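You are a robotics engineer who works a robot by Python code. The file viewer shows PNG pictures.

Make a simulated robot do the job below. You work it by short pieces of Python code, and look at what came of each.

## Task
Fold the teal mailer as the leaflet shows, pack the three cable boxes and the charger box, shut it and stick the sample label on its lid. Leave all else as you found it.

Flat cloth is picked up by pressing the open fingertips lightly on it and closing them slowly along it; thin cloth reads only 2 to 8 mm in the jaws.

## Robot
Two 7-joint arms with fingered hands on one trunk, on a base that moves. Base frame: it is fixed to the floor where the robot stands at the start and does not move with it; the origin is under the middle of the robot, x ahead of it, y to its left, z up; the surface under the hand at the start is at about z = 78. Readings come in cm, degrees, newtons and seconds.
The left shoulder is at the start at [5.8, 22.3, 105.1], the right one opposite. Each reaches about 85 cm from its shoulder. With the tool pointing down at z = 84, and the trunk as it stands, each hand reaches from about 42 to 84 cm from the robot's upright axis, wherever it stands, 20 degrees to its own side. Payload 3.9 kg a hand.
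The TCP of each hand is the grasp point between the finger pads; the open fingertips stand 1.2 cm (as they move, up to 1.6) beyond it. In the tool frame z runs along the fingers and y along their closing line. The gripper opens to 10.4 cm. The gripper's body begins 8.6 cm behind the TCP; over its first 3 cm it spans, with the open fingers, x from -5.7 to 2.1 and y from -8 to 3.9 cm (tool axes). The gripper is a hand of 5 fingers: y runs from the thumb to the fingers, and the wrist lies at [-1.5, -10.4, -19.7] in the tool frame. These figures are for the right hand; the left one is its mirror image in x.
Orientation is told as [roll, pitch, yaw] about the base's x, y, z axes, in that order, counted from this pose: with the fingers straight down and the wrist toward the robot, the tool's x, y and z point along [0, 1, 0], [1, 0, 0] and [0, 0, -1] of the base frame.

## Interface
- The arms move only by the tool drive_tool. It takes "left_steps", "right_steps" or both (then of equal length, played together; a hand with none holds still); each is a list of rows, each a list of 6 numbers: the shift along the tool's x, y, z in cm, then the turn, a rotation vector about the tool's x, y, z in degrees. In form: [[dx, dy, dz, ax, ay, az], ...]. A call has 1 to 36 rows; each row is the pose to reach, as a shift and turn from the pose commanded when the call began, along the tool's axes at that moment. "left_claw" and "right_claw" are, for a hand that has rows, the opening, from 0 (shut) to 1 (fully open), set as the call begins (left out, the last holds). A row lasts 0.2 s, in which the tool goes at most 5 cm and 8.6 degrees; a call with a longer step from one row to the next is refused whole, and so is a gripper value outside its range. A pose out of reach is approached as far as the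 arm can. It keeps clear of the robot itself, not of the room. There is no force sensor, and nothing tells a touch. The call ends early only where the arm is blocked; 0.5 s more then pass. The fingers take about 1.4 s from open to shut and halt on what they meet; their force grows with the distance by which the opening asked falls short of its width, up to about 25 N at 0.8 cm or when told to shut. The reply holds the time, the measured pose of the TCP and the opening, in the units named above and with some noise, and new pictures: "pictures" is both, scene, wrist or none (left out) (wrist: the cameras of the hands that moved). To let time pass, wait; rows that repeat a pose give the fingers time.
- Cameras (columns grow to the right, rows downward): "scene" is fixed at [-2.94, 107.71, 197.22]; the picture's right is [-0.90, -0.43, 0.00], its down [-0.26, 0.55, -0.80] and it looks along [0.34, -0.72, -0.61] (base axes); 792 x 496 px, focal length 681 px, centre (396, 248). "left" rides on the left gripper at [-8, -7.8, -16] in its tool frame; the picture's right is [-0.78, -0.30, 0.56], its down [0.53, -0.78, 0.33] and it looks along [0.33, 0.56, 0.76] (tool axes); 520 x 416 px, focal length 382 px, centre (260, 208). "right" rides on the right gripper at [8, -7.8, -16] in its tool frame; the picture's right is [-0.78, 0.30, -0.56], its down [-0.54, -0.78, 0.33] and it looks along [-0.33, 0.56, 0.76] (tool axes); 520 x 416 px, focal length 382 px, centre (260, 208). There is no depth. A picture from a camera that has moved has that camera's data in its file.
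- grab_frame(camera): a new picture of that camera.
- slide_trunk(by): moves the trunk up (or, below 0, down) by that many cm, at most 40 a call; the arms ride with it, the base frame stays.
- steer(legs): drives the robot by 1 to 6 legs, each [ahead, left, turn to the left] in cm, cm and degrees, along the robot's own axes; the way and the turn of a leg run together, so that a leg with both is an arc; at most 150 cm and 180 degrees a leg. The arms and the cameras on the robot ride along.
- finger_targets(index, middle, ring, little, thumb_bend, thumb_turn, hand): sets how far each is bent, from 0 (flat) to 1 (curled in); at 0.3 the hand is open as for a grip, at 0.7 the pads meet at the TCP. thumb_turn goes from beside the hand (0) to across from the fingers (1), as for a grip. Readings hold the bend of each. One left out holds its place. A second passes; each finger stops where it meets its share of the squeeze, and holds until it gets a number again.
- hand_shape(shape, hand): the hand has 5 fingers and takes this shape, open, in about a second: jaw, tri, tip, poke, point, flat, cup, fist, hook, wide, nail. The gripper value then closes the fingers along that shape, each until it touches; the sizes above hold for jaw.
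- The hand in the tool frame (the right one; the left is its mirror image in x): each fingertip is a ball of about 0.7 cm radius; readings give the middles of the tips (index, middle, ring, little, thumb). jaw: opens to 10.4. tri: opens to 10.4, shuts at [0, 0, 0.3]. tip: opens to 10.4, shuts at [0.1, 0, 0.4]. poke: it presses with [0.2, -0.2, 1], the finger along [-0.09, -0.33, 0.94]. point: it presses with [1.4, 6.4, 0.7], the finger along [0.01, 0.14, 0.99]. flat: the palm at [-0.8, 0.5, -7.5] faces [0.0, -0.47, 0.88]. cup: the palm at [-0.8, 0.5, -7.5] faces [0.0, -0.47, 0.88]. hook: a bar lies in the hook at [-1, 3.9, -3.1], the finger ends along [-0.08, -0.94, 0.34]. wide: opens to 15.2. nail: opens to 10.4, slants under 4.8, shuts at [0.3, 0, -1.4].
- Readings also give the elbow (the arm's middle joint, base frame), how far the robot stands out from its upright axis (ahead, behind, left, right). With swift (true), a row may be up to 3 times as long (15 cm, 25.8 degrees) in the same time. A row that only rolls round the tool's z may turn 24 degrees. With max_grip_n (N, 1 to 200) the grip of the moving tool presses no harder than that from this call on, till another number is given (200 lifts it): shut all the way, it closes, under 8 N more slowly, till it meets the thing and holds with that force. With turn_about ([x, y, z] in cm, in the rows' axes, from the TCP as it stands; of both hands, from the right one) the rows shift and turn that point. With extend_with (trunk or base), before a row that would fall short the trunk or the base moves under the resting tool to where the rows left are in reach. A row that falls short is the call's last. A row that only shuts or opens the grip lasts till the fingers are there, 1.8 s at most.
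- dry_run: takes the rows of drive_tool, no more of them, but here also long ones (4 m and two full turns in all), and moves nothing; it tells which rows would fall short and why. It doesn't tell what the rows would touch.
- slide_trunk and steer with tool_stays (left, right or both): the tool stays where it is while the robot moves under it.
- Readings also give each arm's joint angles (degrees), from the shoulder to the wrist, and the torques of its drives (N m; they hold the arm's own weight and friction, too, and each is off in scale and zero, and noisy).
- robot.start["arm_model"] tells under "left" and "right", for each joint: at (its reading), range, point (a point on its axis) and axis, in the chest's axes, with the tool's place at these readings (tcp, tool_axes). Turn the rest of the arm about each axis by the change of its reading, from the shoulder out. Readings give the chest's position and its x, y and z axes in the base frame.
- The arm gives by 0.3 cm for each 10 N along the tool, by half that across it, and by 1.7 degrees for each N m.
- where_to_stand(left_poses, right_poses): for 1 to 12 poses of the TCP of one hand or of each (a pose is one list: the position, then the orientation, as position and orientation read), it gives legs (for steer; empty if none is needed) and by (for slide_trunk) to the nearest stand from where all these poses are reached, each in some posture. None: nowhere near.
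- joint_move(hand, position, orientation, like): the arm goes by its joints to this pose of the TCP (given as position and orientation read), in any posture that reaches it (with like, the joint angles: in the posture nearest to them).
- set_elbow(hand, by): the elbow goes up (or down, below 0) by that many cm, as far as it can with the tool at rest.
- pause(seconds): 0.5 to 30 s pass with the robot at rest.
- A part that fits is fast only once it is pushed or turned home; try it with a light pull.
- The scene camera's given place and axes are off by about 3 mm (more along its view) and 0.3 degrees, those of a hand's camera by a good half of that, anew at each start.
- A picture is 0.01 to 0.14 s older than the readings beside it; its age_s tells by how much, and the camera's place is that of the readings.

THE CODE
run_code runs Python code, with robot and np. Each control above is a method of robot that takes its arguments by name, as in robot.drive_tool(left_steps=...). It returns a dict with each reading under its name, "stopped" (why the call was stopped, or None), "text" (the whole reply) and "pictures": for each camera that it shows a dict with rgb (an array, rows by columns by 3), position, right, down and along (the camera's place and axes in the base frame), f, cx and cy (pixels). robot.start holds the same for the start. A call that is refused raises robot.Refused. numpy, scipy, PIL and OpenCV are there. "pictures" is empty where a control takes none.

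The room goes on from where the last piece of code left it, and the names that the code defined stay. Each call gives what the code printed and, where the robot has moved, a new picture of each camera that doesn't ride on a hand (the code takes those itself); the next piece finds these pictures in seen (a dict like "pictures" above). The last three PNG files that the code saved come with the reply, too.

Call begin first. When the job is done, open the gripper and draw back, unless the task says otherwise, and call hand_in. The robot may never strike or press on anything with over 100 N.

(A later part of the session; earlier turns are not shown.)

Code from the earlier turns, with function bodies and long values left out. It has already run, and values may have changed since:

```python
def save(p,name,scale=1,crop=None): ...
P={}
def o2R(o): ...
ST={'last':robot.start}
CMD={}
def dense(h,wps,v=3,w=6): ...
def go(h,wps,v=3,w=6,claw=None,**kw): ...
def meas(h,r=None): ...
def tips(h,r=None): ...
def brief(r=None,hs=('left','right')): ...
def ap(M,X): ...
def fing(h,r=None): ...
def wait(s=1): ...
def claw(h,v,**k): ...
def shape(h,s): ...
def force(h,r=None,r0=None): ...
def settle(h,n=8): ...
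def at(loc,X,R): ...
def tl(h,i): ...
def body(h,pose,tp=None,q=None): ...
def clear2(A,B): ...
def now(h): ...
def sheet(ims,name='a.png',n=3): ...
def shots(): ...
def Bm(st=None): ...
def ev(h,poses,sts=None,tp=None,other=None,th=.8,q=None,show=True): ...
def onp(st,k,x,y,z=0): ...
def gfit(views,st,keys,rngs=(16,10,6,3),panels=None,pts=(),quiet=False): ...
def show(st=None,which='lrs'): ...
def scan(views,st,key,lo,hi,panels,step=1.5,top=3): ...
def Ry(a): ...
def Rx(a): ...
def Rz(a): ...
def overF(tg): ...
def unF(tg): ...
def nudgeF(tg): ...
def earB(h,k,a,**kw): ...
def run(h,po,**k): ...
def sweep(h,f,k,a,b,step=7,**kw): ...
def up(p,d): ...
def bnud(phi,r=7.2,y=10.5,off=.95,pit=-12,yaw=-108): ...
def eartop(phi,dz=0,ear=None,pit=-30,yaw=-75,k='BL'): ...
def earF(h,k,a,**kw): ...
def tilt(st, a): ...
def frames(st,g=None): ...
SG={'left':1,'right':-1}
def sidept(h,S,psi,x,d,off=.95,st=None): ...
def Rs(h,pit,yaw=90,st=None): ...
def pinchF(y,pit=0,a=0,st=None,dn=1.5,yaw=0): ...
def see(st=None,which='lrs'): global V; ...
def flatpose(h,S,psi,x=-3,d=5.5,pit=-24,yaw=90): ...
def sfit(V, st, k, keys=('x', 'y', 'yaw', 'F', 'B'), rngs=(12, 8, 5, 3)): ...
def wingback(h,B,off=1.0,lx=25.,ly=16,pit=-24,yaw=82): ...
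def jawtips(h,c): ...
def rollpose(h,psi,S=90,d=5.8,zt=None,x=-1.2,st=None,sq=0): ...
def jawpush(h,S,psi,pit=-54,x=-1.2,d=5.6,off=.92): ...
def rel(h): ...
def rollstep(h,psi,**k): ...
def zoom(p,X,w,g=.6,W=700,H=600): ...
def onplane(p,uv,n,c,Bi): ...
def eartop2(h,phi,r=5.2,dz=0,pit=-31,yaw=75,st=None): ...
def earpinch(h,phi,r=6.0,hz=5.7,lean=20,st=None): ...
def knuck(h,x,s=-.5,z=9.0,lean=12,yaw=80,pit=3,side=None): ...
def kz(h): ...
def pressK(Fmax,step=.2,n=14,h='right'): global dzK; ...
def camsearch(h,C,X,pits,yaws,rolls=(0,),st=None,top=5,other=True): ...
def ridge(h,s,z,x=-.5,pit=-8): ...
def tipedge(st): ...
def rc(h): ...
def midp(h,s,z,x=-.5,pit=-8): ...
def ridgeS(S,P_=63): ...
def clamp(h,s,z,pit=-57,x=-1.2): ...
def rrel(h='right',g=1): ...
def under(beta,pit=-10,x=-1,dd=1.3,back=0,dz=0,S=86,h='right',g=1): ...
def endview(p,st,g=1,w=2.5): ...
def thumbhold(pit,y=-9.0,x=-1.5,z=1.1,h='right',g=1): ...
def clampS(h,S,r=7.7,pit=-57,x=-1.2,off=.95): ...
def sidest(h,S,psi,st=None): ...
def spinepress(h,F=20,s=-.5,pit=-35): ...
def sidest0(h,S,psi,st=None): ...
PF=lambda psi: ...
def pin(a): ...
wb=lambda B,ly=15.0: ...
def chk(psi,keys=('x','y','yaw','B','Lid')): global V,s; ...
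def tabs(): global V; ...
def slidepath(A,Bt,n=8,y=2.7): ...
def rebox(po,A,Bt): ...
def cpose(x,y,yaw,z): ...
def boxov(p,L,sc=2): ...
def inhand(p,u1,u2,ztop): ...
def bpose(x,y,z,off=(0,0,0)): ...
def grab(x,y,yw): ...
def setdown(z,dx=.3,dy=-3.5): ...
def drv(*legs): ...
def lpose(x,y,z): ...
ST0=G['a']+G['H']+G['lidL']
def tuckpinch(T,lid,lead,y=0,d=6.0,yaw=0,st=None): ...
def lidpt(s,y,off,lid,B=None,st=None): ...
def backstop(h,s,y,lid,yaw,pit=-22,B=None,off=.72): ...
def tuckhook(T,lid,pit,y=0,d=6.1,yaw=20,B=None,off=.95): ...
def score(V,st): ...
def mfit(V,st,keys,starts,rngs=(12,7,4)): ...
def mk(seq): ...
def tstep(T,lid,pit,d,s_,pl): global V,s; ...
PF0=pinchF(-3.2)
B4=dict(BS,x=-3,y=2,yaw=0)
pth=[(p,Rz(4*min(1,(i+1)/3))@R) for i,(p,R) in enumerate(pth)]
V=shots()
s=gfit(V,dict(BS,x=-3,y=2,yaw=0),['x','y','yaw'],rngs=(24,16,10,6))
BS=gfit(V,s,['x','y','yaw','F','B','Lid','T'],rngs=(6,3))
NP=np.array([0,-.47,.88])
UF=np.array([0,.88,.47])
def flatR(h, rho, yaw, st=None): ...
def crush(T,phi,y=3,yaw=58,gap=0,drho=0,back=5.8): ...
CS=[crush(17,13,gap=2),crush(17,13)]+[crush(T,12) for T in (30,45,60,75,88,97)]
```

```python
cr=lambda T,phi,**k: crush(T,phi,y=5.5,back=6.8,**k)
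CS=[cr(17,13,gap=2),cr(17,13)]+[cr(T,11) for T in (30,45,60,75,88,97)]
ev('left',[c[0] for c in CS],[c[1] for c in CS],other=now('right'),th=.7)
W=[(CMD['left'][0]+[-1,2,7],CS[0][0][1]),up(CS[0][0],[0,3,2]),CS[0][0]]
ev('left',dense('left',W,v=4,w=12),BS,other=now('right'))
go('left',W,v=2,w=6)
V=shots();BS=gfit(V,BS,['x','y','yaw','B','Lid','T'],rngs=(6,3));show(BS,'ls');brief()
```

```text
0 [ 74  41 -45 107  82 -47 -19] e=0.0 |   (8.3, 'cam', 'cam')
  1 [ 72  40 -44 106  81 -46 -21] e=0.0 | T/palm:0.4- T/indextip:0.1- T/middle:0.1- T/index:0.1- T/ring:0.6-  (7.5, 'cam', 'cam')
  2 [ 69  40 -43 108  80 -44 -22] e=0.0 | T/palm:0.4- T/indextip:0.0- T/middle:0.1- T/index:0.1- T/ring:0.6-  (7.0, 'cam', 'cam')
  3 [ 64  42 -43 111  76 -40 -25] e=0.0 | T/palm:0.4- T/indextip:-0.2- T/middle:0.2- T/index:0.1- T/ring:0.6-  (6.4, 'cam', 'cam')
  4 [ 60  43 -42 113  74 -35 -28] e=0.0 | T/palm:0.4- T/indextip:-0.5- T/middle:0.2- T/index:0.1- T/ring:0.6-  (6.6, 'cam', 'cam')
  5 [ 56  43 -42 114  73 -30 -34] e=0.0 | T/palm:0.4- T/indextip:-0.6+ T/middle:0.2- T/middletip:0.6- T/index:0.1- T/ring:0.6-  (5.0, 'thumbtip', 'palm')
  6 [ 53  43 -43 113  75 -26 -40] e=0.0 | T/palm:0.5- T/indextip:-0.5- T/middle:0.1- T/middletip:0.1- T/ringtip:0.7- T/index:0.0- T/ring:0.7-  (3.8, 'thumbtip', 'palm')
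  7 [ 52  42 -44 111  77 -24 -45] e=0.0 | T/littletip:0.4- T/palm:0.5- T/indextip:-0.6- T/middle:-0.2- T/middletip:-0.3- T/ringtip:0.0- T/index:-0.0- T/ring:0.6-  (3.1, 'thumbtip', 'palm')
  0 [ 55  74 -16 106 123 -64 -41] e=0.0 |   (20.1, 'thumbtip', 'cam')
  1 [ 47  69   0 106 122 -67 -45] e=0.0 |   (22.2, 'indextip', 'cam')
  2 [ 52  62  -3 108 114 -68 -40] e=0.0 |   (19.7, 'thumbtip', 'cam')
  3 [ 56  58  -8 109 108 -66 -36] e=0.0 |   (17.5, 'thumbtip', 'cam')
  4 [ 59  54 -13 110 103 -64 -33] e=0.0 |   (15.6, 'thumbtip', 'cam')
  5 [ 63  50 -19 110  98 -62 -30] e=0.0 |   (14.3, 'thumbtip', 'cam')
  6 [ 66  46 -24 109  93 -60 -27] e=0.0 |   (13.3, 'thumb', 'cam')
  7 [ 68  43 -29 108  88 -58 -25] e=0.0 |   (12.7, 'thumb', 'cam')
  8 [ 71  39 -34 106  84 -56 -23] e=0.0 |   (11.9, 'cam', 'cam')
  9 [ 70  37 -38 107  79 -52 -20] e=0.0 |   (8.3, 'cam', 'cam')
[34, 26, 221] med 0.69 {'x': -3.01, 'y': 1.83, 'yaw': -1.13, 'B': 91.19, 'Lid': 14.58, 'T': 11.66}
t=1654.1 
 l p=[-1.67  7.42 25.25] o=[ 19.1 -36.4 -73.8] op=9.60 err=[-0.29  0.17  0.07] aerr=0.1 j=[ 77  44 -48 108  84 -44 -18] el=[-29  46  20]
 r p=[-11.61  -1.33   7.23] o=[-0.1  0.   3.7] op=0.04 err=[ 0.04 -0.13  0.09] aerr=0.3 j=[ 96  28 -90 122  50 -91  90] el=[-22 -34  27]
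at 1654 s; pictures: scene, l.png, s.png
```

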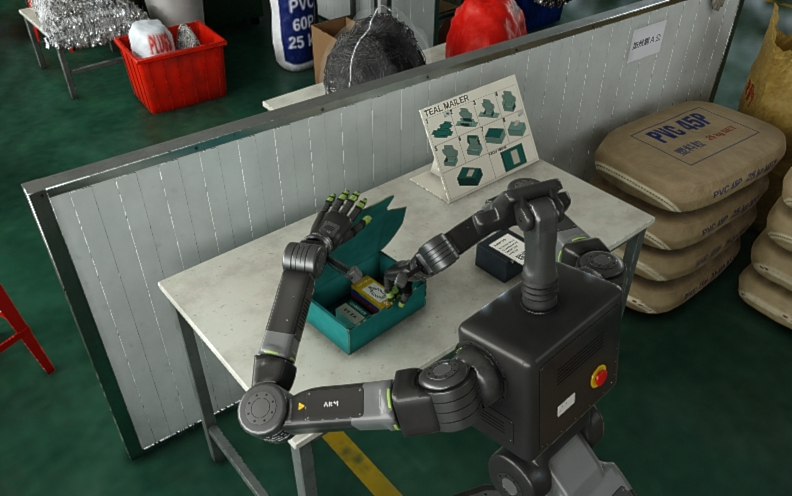

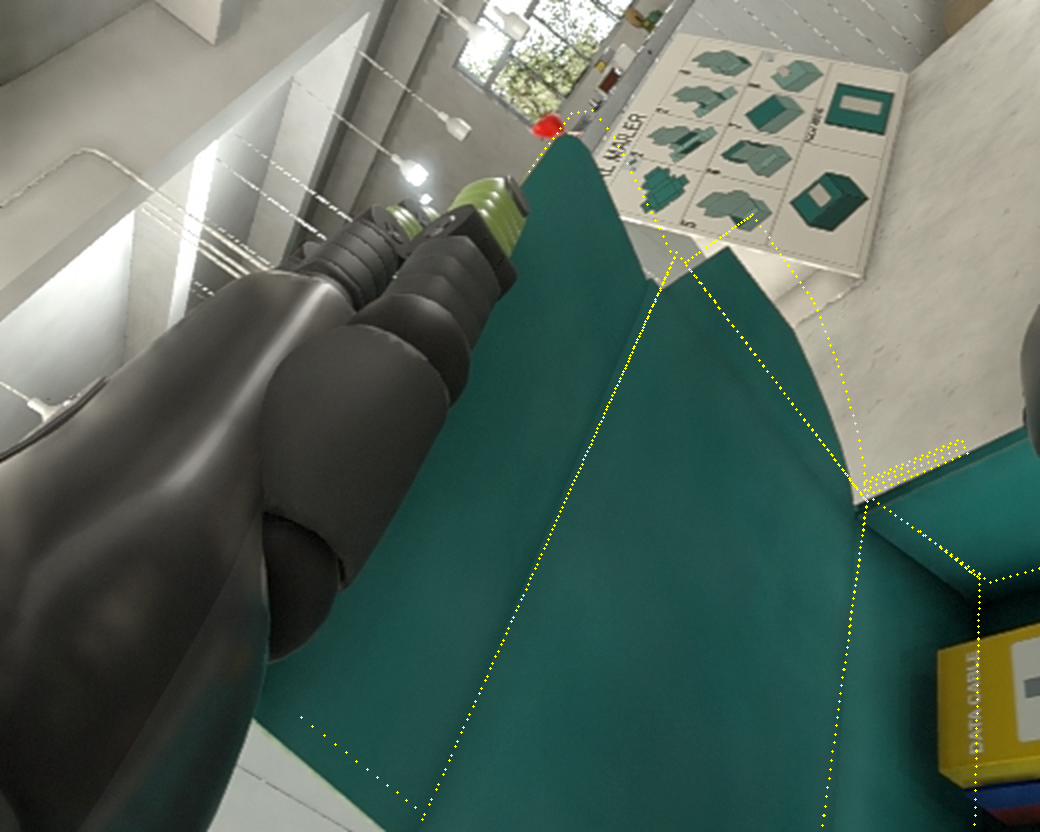

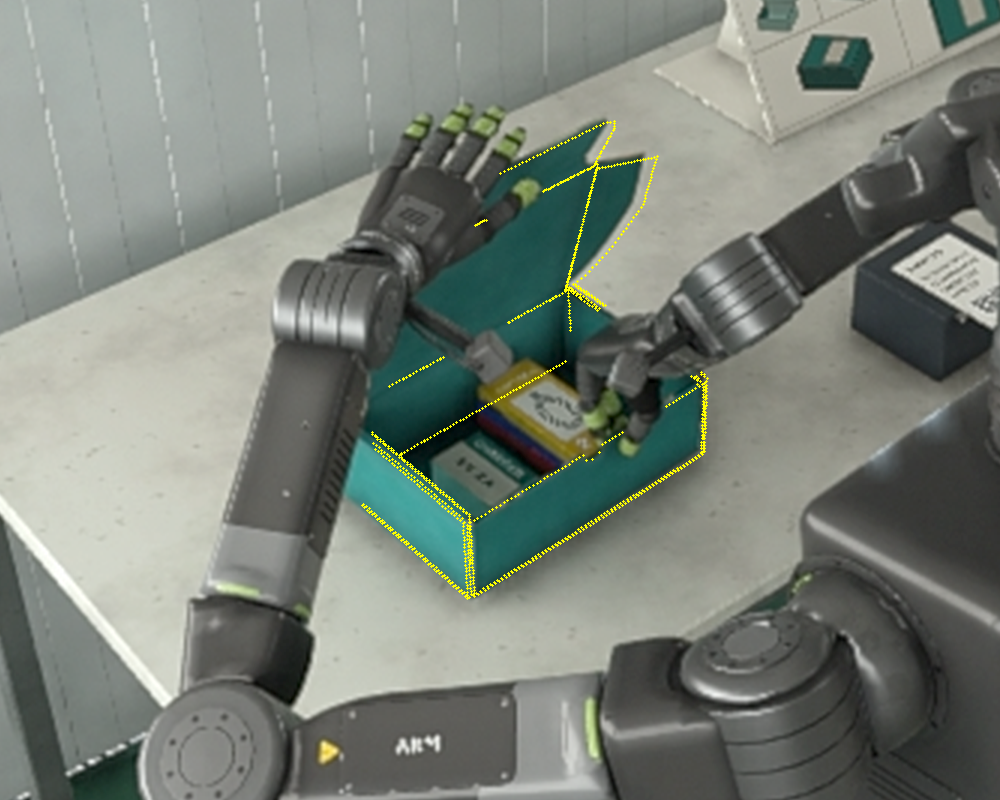

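```python
wait(2);V=shots()
s=mfit(V,dict(BS,B=92.5,Lid=10.5,T=17),['x','y','yaw','Lid','T'],[dict(x=-3,y=2.3,yaw=2),dict(x=-3.1,y=2.8,yaw=4)],rngs=(16,10,6,3));show(s,'ls')
```

```text
257 {'x': -4.0, 'y': 3.68, 'yaw': 13.38, 'Lid': 20.92, 'T': -15.18}
189 {'x': -3.96, 'y': 3.78, 'yaw': 11.28, 'Lid': 18.24, 'T': -6.44}
at 1656 s; pictures: scene, l.png, s.png
```

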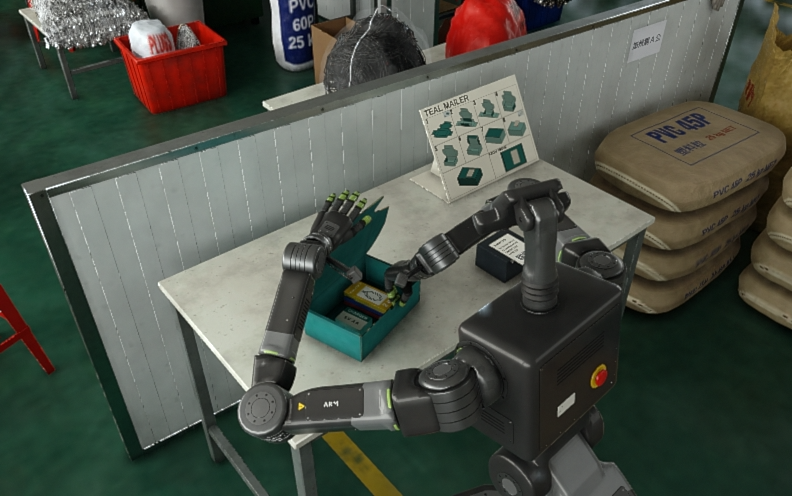

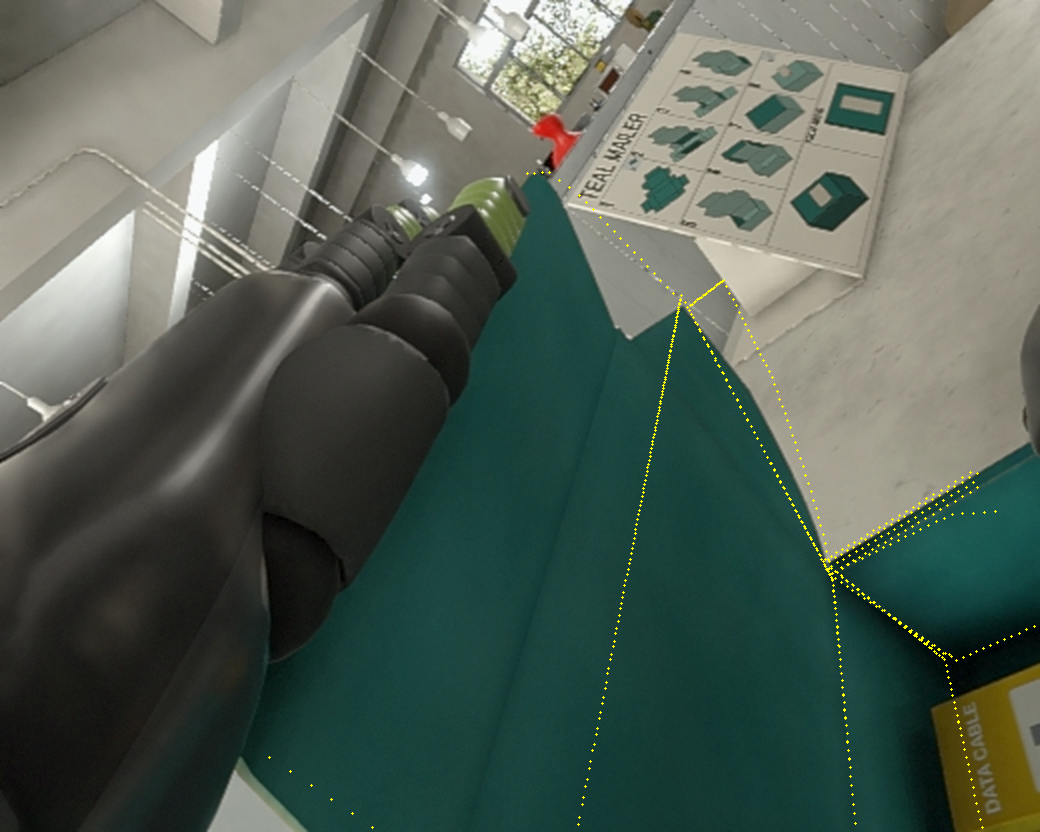

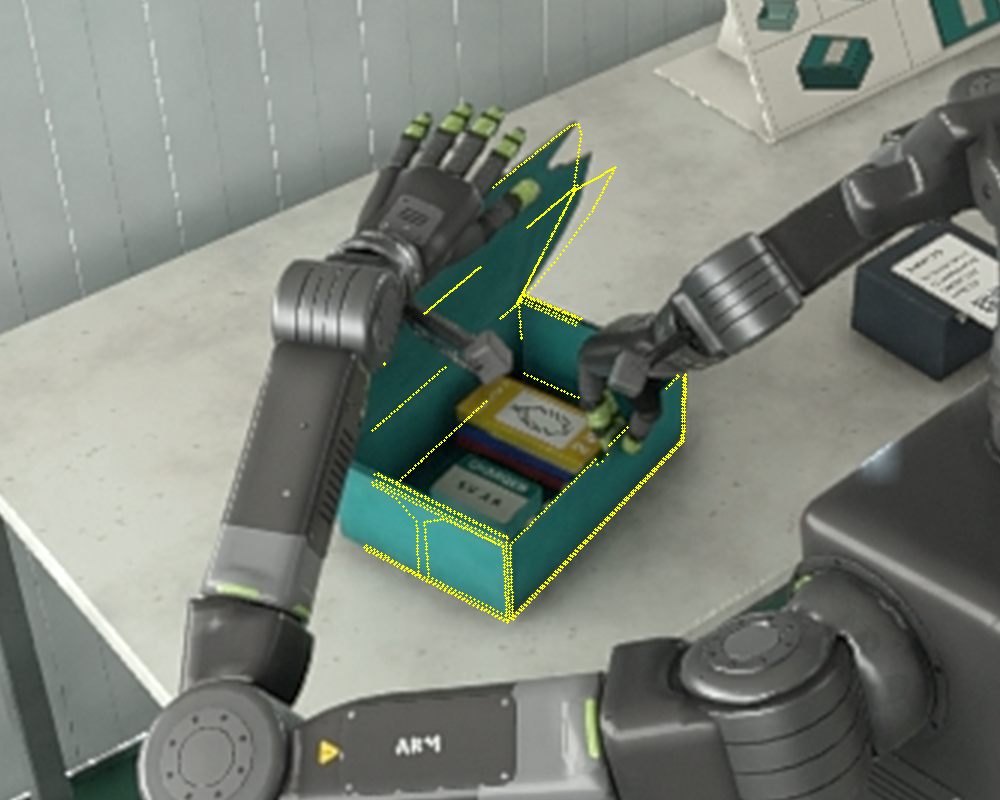

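```python
fing('right');im0=zoom(P['scene'],ap(Bm(),[0,0,6]),45,.7)
wait(1.5);fing('right');V=shots();im1=zoom(P['scene'],ap(Bm(),[0,0,6]),45,.7)
sheet([im0,im1],n=2);save(P['right'],'r.png',2);brief()
```

```text
right tri op 0.0 bend [0.71, 0.7, 1.0, 1.0, 0.69, 1.0] tips [[0.68, 0.38, 0.28], [-0.76, 0.66, 0.46], [-2.52, -0.46, -6.51], [-3.63, -0.42, -7.0], [-0.36, -0.69, 0.19]]
right tri op 0.0 bend [0.71, 0.7, 1.0, 1.0, 0.7, 1.0] tips [[1.0, 0.27, 0.29], [-0.84, 0.53, 0.37], [-2.52, -0.46, -6.51], [-3.63, -0.42, -7.0], [-0.2, -0.8, 0.16]]
t=1657.6 
 l p=[-1.67  7.42 25.25] o=[ 19.1 -36.4 -73.8] op=9.60 err=[-0.28  0.18  0.07] aerr=0.1 j=[ 77  44 -48 108  84 -44 -18] el=[-29  46  20]
 r p=[-11.59  -1.34   7.23] o=[-0.   0.1  3.9] op=0.00 err=[ 0.06 -0.14  0.09] aerr=0.1 j=[ 96  28 -90 122  50 -90  90] el=[-22 -34  27]
at 1658 s; pictures: scene, a.png, r.png
```

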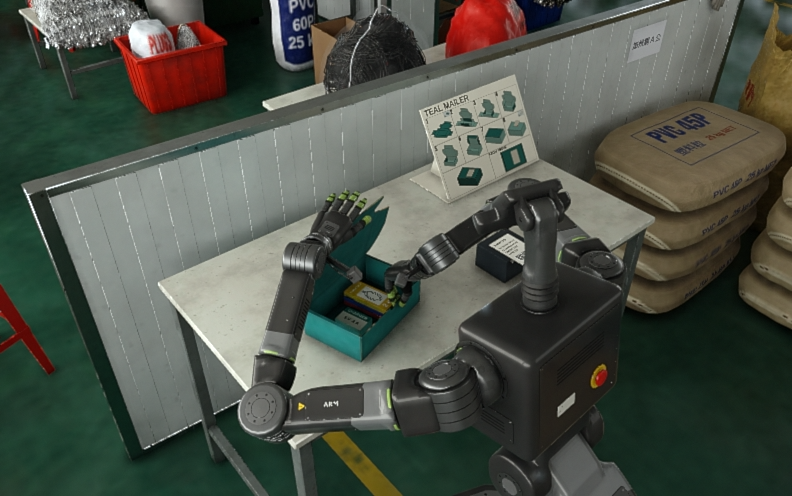

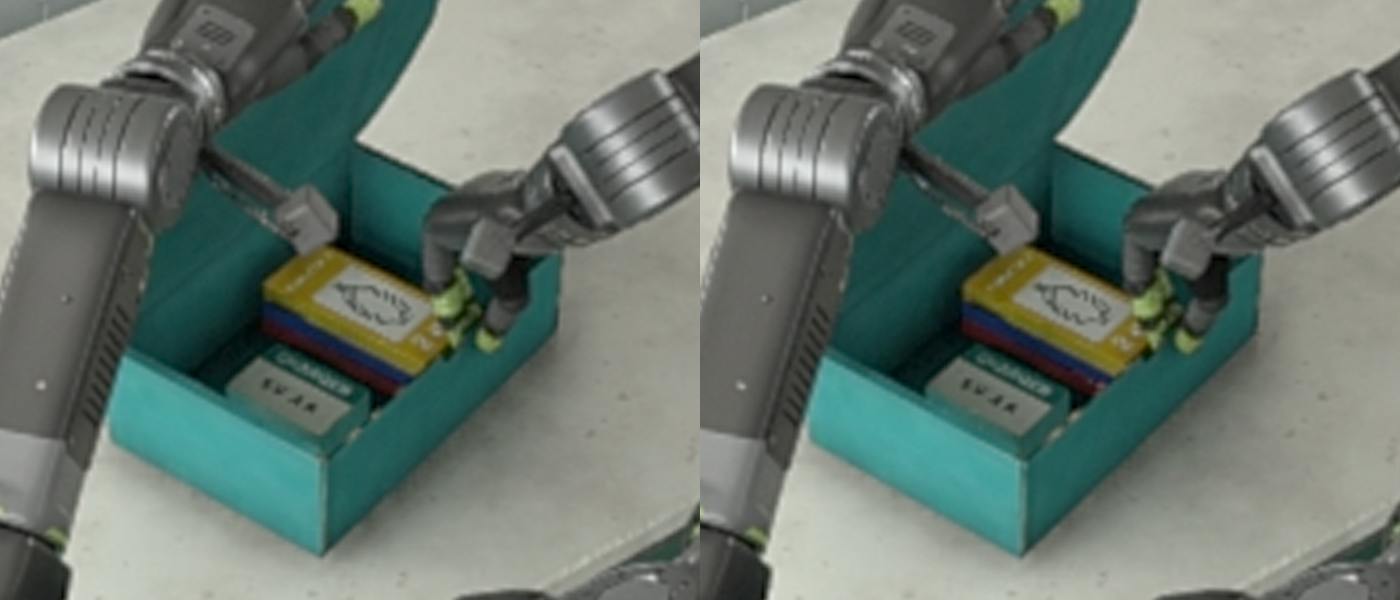

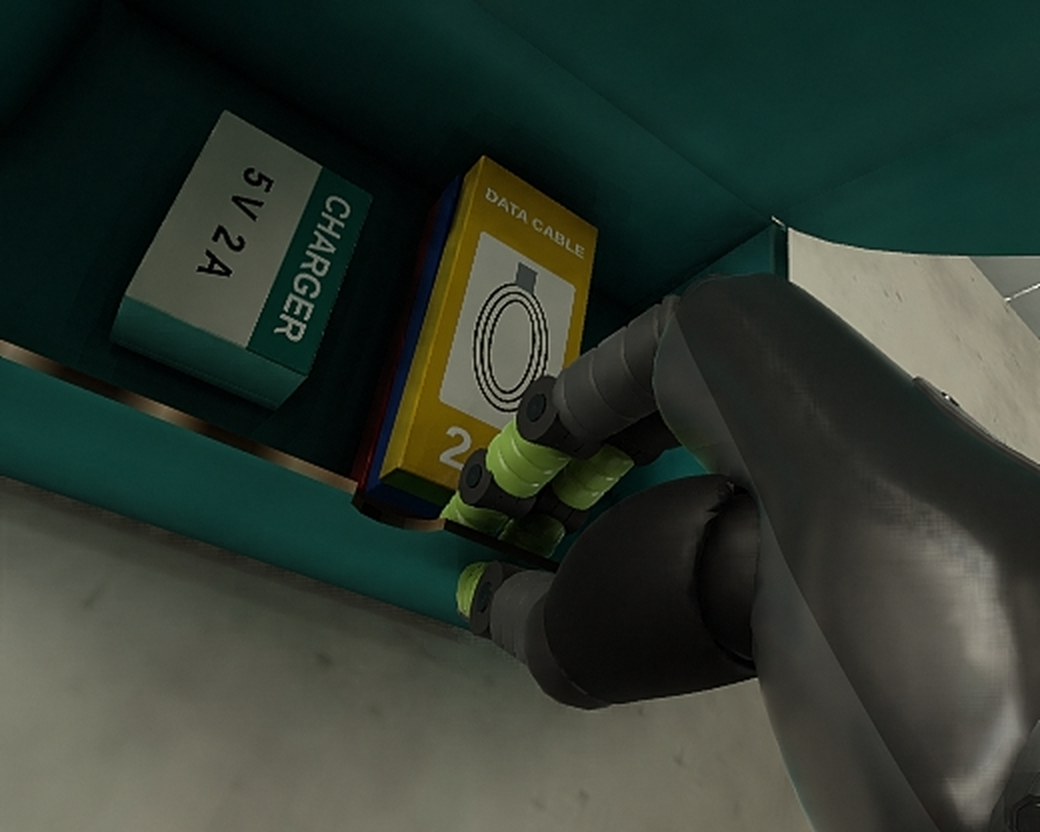

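```python
go('left',[up(CMD['left'],[-1,1,2.5])],v=1.5)
p,R=CMD['right']
go('right',[(p+[0,-1,0],Rz(-16)@R)],v=.5,w=1.5);wait(2)
V=shots();s=mfit(V,dict(BS,B=92.5,Lid=10.5,T=17),['x','y','yaw','Lid','T'],[dict(x=-3,y=1,yaw=1),dict(x=-3.2,y=1.7,yaw=5)],rngs=(16,10,6,3));show(s,'ls');brief()
```

```text
359 {'x': -3.2, 'y': 0.63, 'yaw': 0.36, 'Lid': 11.49, 'T': 16.23}
356 {'x': -3.2, 'y': 0.62, 'yaw': 0.37, 'Lid': 11.26, 'T': 16.36}
t=1663.3 
 l p=[-2.55  8.4  27.73] o=[ 19.1 -36.3 -73.7] op=9.60 err=[-0.17  0.16  0.05] aerr=0.1 j=[ 80  45 -46 109  86 -47 -17] el=[-29  46  21]
 r p=[-11.69  -2.48   7.08] o=[ -0.1  -0.1 -11.8] op=0.07 err=[-0.04 -0.28 -0.06] aerr=0.2 j=[  97   25  -90  121   52 -101  104] el=[-21 -32  27]
at 1663 s; pictures: scene, l.png, s.png
```

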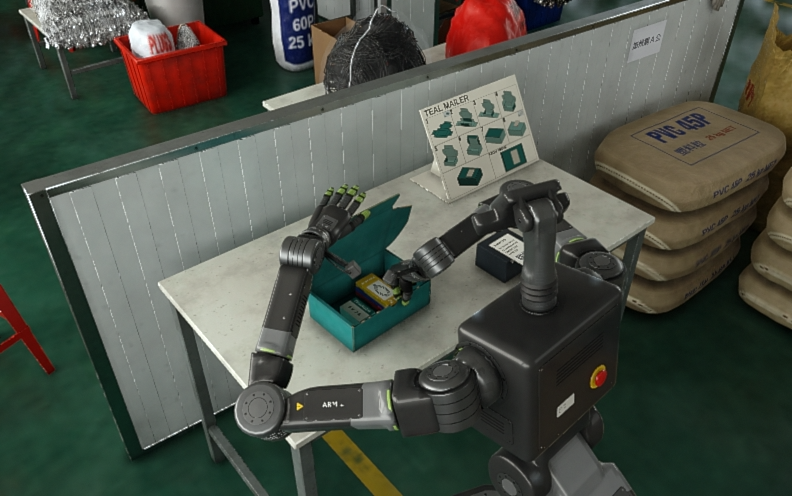

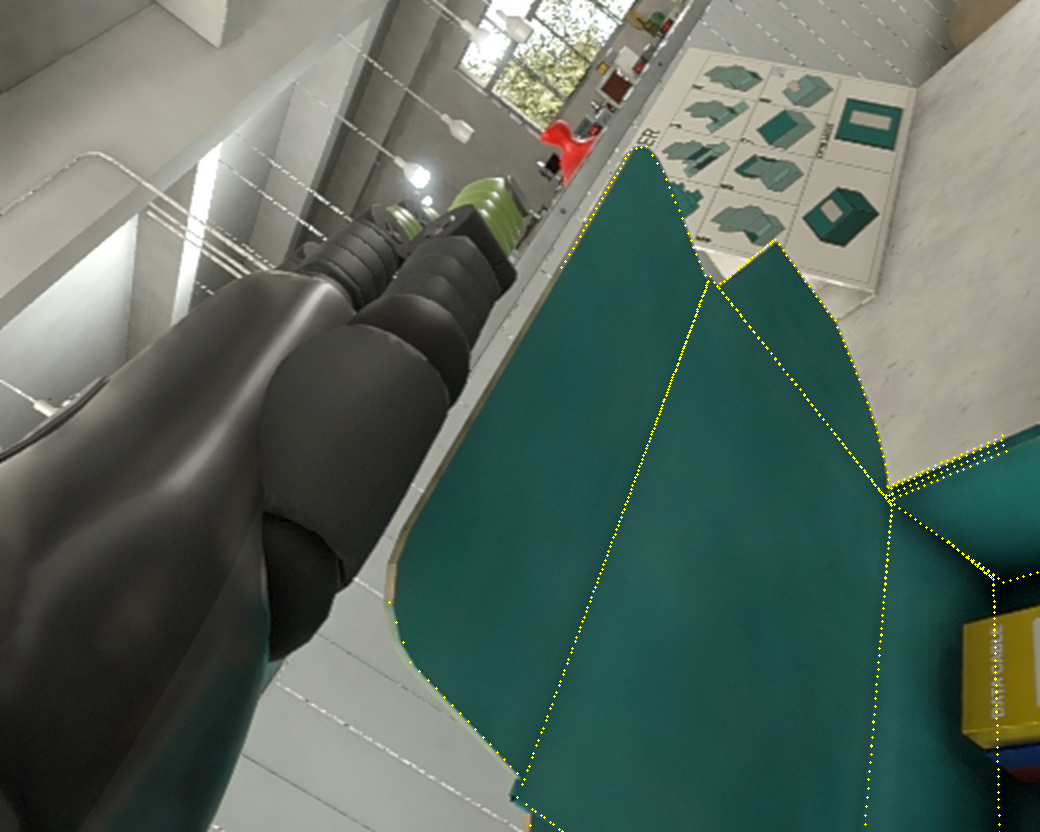

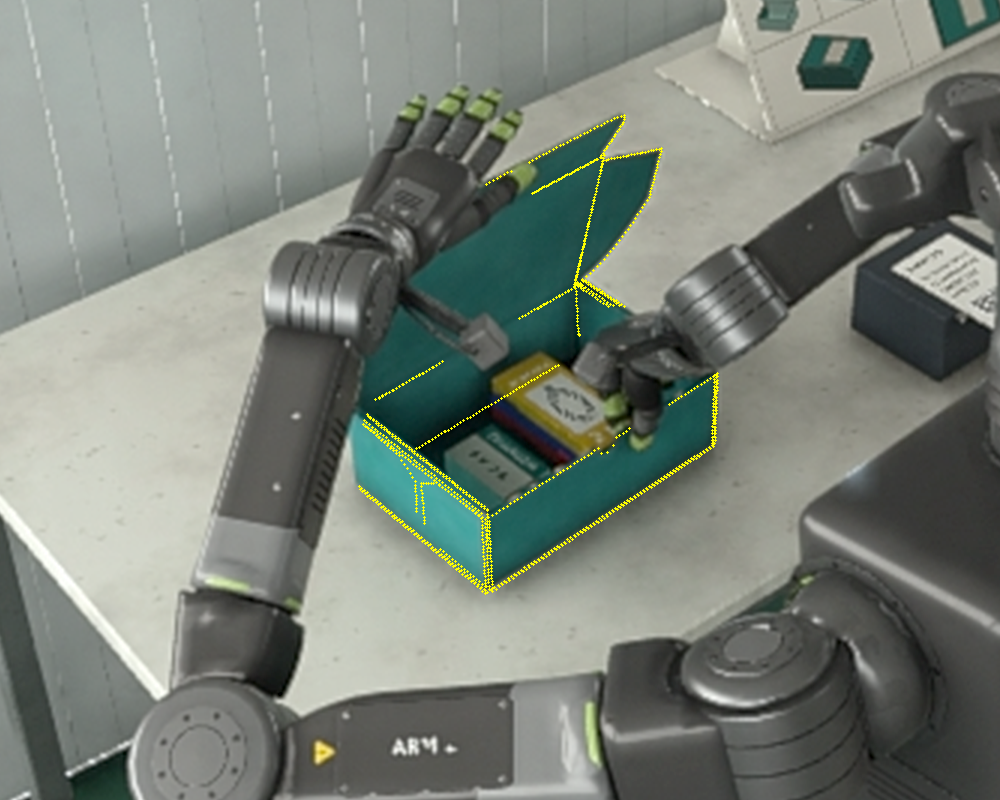

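```python
BS.update({k:s[k] for k in ['x','y','yaw','B','Lid','T']})
CS=[cr(16.5,14,gap=1.2),cr(16.5,14,gap=.3)]
go('left',[c[0] for c in CS],v=.8,w=2);r0=ST['last']
for T in (24,32,40,48):
    c=cr(T,13);go('left',[c[0]],v=.4,w=1.5);f=force('left',None,r0);print(T,f,meas('left')[0]-CMD['left'][0])
    if np.linalg.norm(f)>16: break
V=shots();s=gfit(V,dict(c[1],T=T-5),['x','y','yaw','Lid','T'],rngs=(16,10,6,3));show(s,'ls')
```

```text
24 [-0.05 -2.16  3.24] [-0.37  0.1   0.57]
32 [-0.38 -2.87  3.85] [-0.28  0.02  0.67]
40 [ 1.11 -2.87  3.47] [-0.31  0.07  0.49]
48 [ 2.45 -4.34  2.3 ] [-0.25  0.07  0.54]
[48, 61, 260] med 0.67 {'x': -3.02, 'y': 0.71, 'yaw': 0.35, 'Lid': 10.21, 'T': 52.02}
at 1669 s; pictures: scene, l.png, s.png
```

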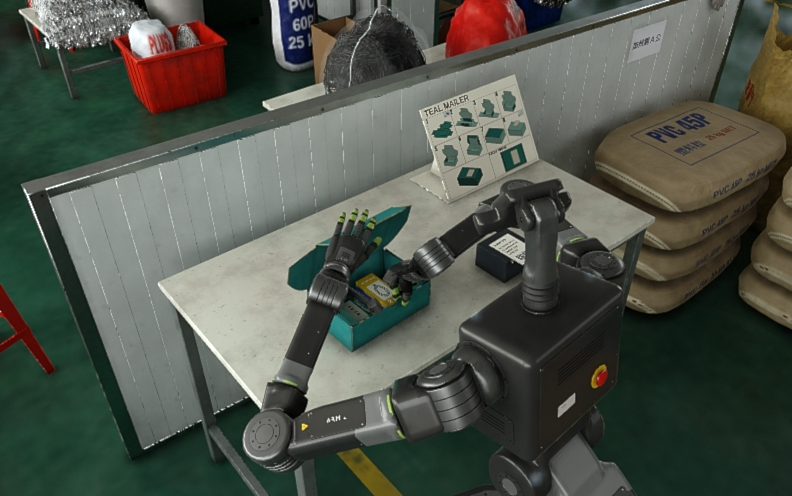

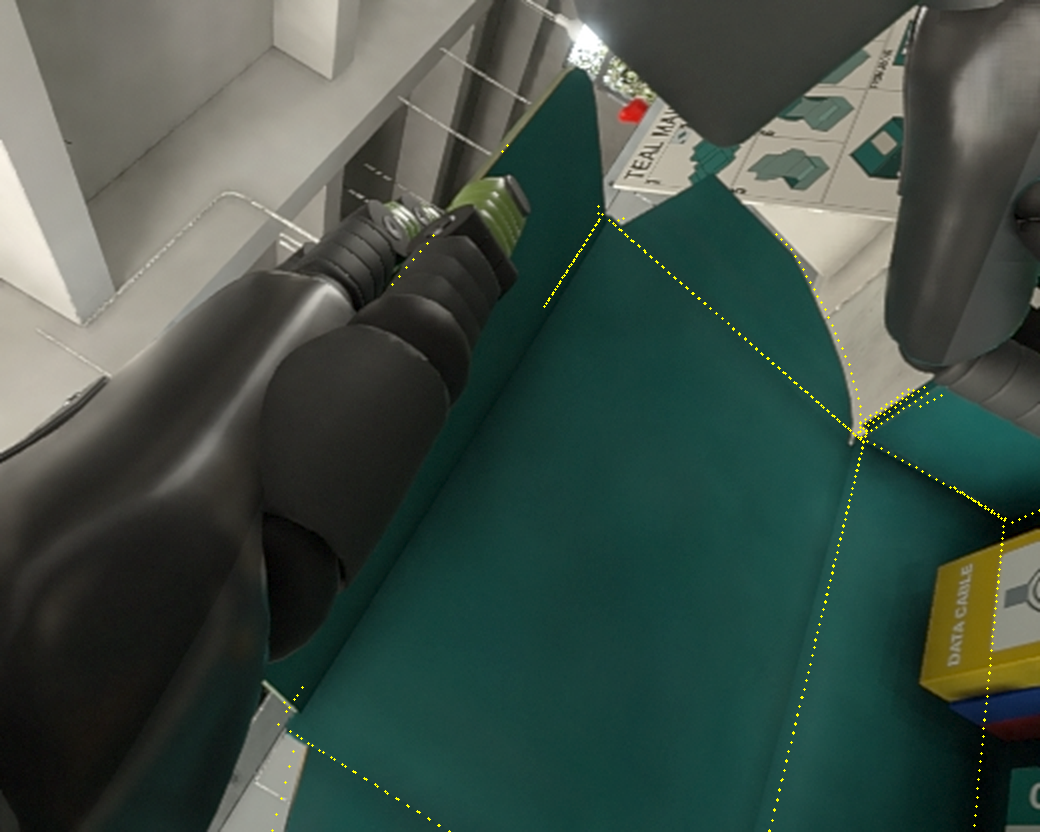

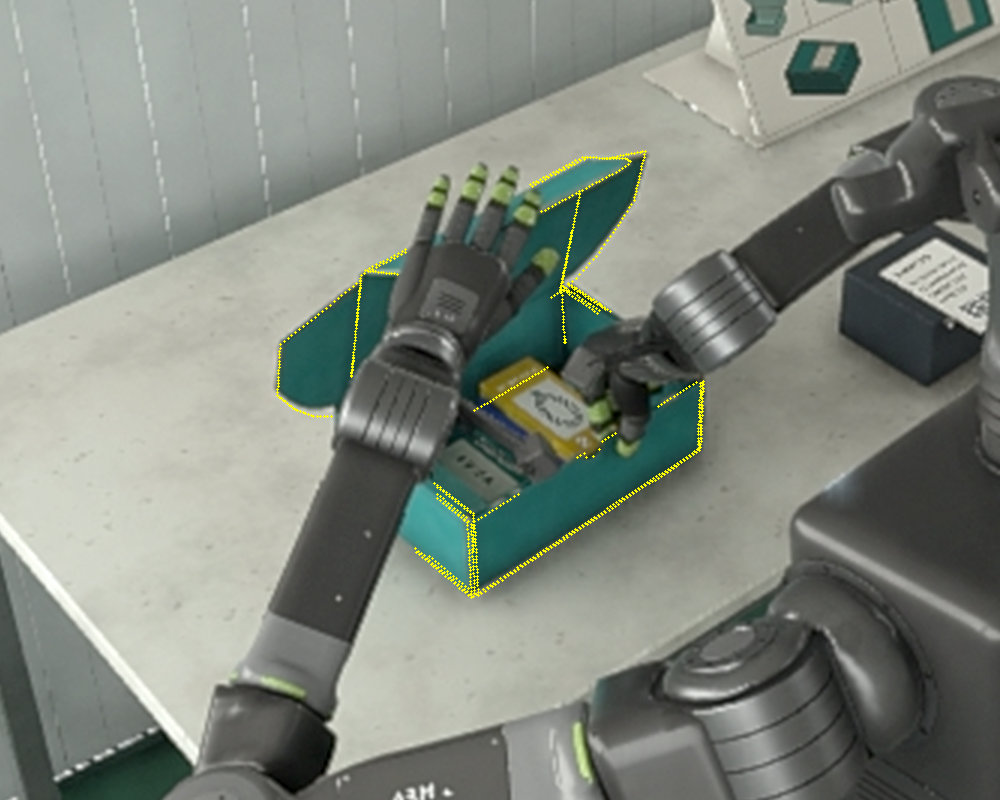

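```python
CS=[cr(T,11,drho=dr) for T,dr in ((58,0),(68,0),(78,0),(86,1))]
print(clear2(now('left'),now('right')))
ev('left',[c[0] for c in CS],[c[1] for c in CS],other=now('right'),th=.1)
for c in CS:
    if clear2(body('left',c[0]),now('right'))[0]<1.5: print('too near');break
    go('left',[c[0]],v=.5,w=1.5);f=force('left',None,r0);print(c[1]['T'],f,meas('left')[0]-CMD['left'][0])
    if np.linalg.norm(f)>16: break
V=shots();s=gfit(V,dict(c[1],T=c[1]['T']+3),['x','y','yaw','Lid','T'],rngs=(16,10,6,3));show(s,'ls');brief()
```

```text
(4.1, 'cam', 'cam')
  0 [ 64  46 -50 119  54 -33  -5] e=0.0 | T/middle:0.1- T/indextip:-0.5-  (4.0, 'cam', 'cam')
  1 [ 61  46 -49 120  51 -30  -6] e=0.0 | T/middle:0.1- T/index:0.1- T/indextip:-0.7-  (4.5, 'palm', 'cam')
  2 [ 58  46 -49 120  48 -27  -8] e=0.0 | T/middle:0.1- T/index:0.1- T/indextip:-0.5+  (4.4, 'palm', 'cam')
  3 [ 55  45 -49 119  45 -24 -10] e=0.0 | T/middle:0.1- T/index:0.0- T/indextip:-0.5-  (4.0, 'thumbtip', 'palm')
58 [ 1.28 -3.93  1.96] [-0.39  0.09  0.56]
68 [ 4.54 -5.24  0.43] [-0.37  0.06  0.35]
78 [ 6.18 -5.99 -0.51] [-0.32  0.13  0.37]
86 [ 6.71 -5.59 -0.29] [-0.31  0.11  0.12]
[86, 56, 249] med 0.66 {'x': -3.09, 'y': 0.57, 'yaw': 0.1, 'Lid': 10.45, 'T': 91.81}
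t=1673.5 
 l p=[-3.03  7.04 16.54] o=[ 41.4 -41.5 -82. ] op=9.59 err=[-0.31  0.11  0.12] aerr=0.6 j=[ 55  47 -50 120  45 -23  -8] el=[-34  47  13]
 r p=[-11.67  -2.39   7.12] o=[  0.1  -0.2 -11.6] op=0.07 err=[-0.02 -0.19 -0.02] aerr=0.5 j=[  96   25  -90  120   52 -101  104] el=[-21 -32  27]
at 1673 s; pictures: scene, l.png, s.png
```

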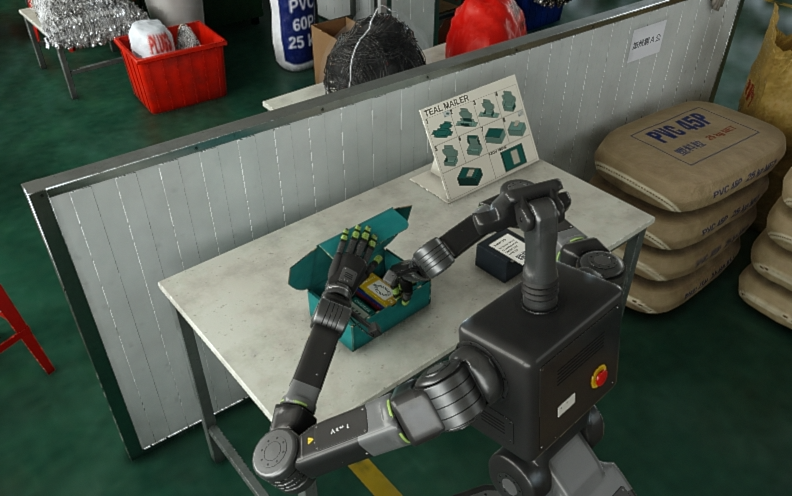

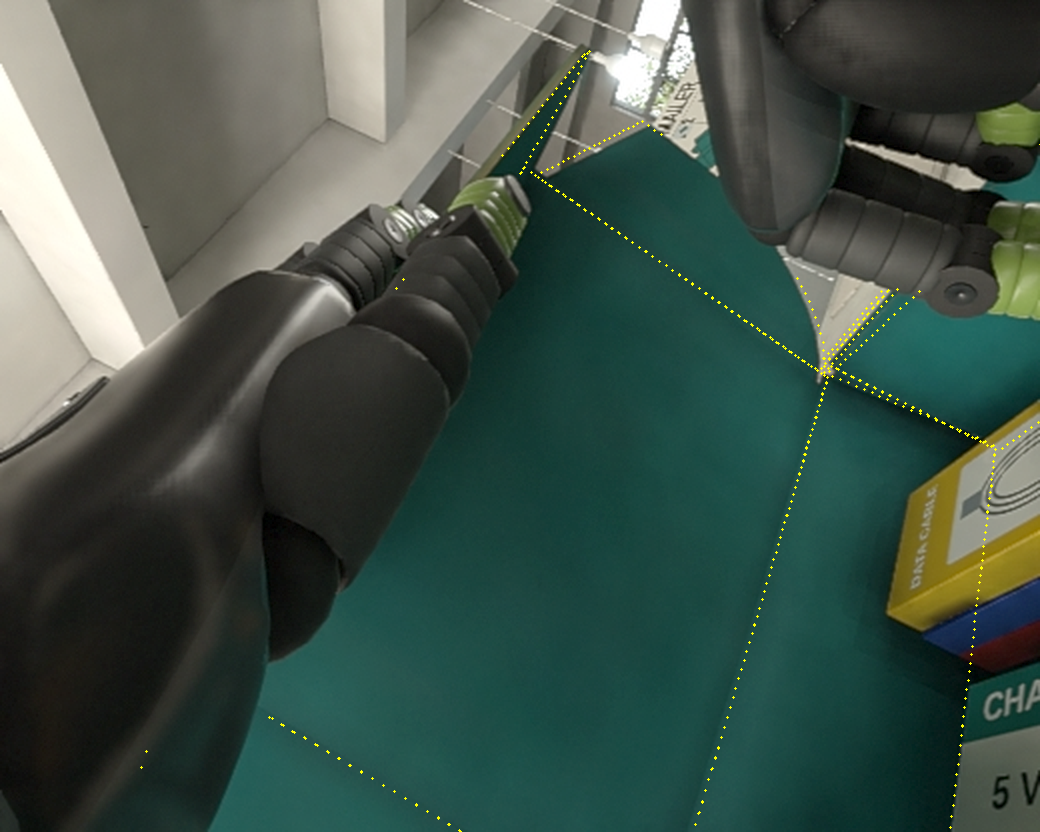

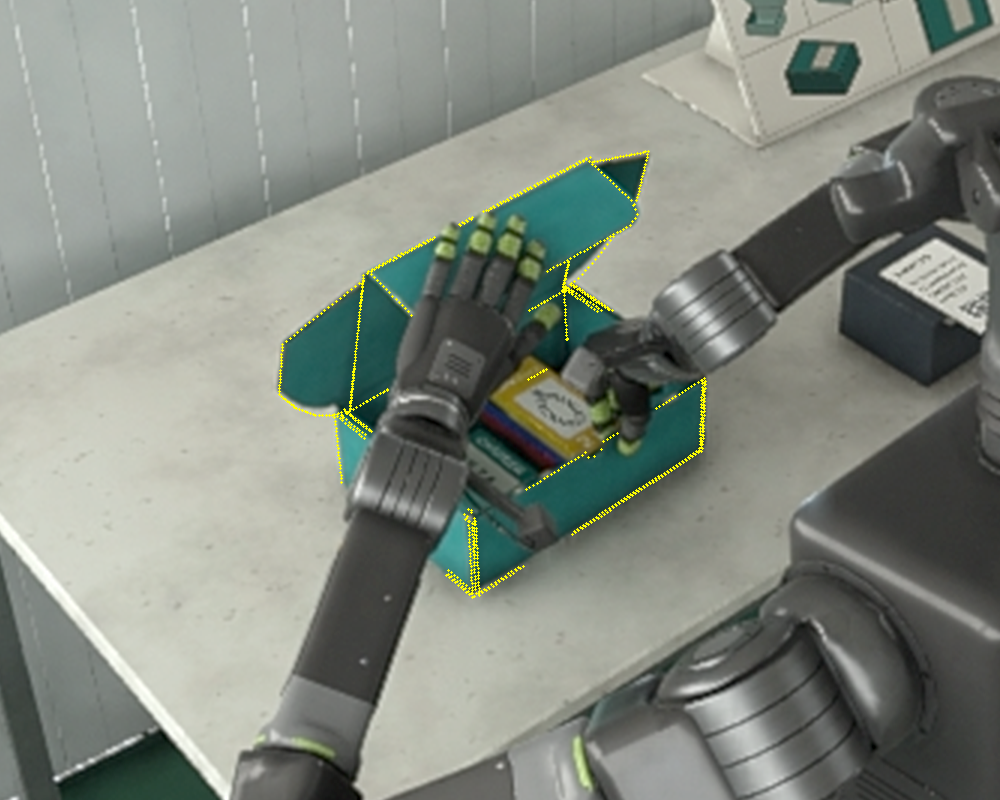

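```python
c=cr(93,11,drho=0);print(clear2(body('left',c[0]),now('right')))
go('left',[c[0]],v=.5,w=1.5)
V=shots();s=gfit(V,dict(c[1],T=98),['Lid','T'],rngs=(10,6,3))
go('left',[cr(T,11)[0] for T in (84,74,64,56)]+[cr(52,12,gap=2.5)[0]],v=.7,w=2.5)
W=[up(CMD['left'],[-2,6,1]),(np.array([-11.,27,22]),o2R([0,-25,-60]))]
ev('left',dense('left',W,v=4,w=12),dict(BS,T=70),other=now('right'))
go('left',W,v=2,w=6)
V=shots();s=dict(BS);s['T']=scan(V,s,'T',55,85,['T']);s=gfit(V,s,['x','y','yaw','B','Lid','T'],rngs=(10,6,3));BS.update(s);show(s,'ls')
```

```text
(3.5, 'thumbtip', 'palm')
[93, 50, 250] med 0.65 {'Lid': 10.35, 'T': 98.36}
  0 [ 67  53 -47 124  63 -34  -5] e=0.0 |   (3.9, 'thumb', 'cam')
  1 [ 66  60 -45 126  71 -31 -10] e=0.0 |   (4.3, 'thumb', 'cam')
  2 [ 66  66 -43 124  88 -35 -18] e=0.0 |   (5.9, 'thumbtip', 'cam')
  3 [ 63  69 -37 121 102 -42 -25] e=0.0 |   (7.8, 'thumbtip', 'cam')
  4 [ 59  71 -30 117 110 -51 -28] e=0.0 |   (10.3, 'thumbtip', 'cam')
  5 [ 56  72 -25 111 116 -61 -29] e=0.0 |   (13.1, 'thumbtip', 'cam')
T [(55.0, 13.0), (85.0, 10.0)]
[324, 52, 317] med 0.55 {'x': -3.16, 'y': 0.67, 'yaw': -1.21, 'B': 86.57, 'Lid': 14.45, 'T': 59.5}
at 1680 s; pictures: scene, l.png, s.png
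```

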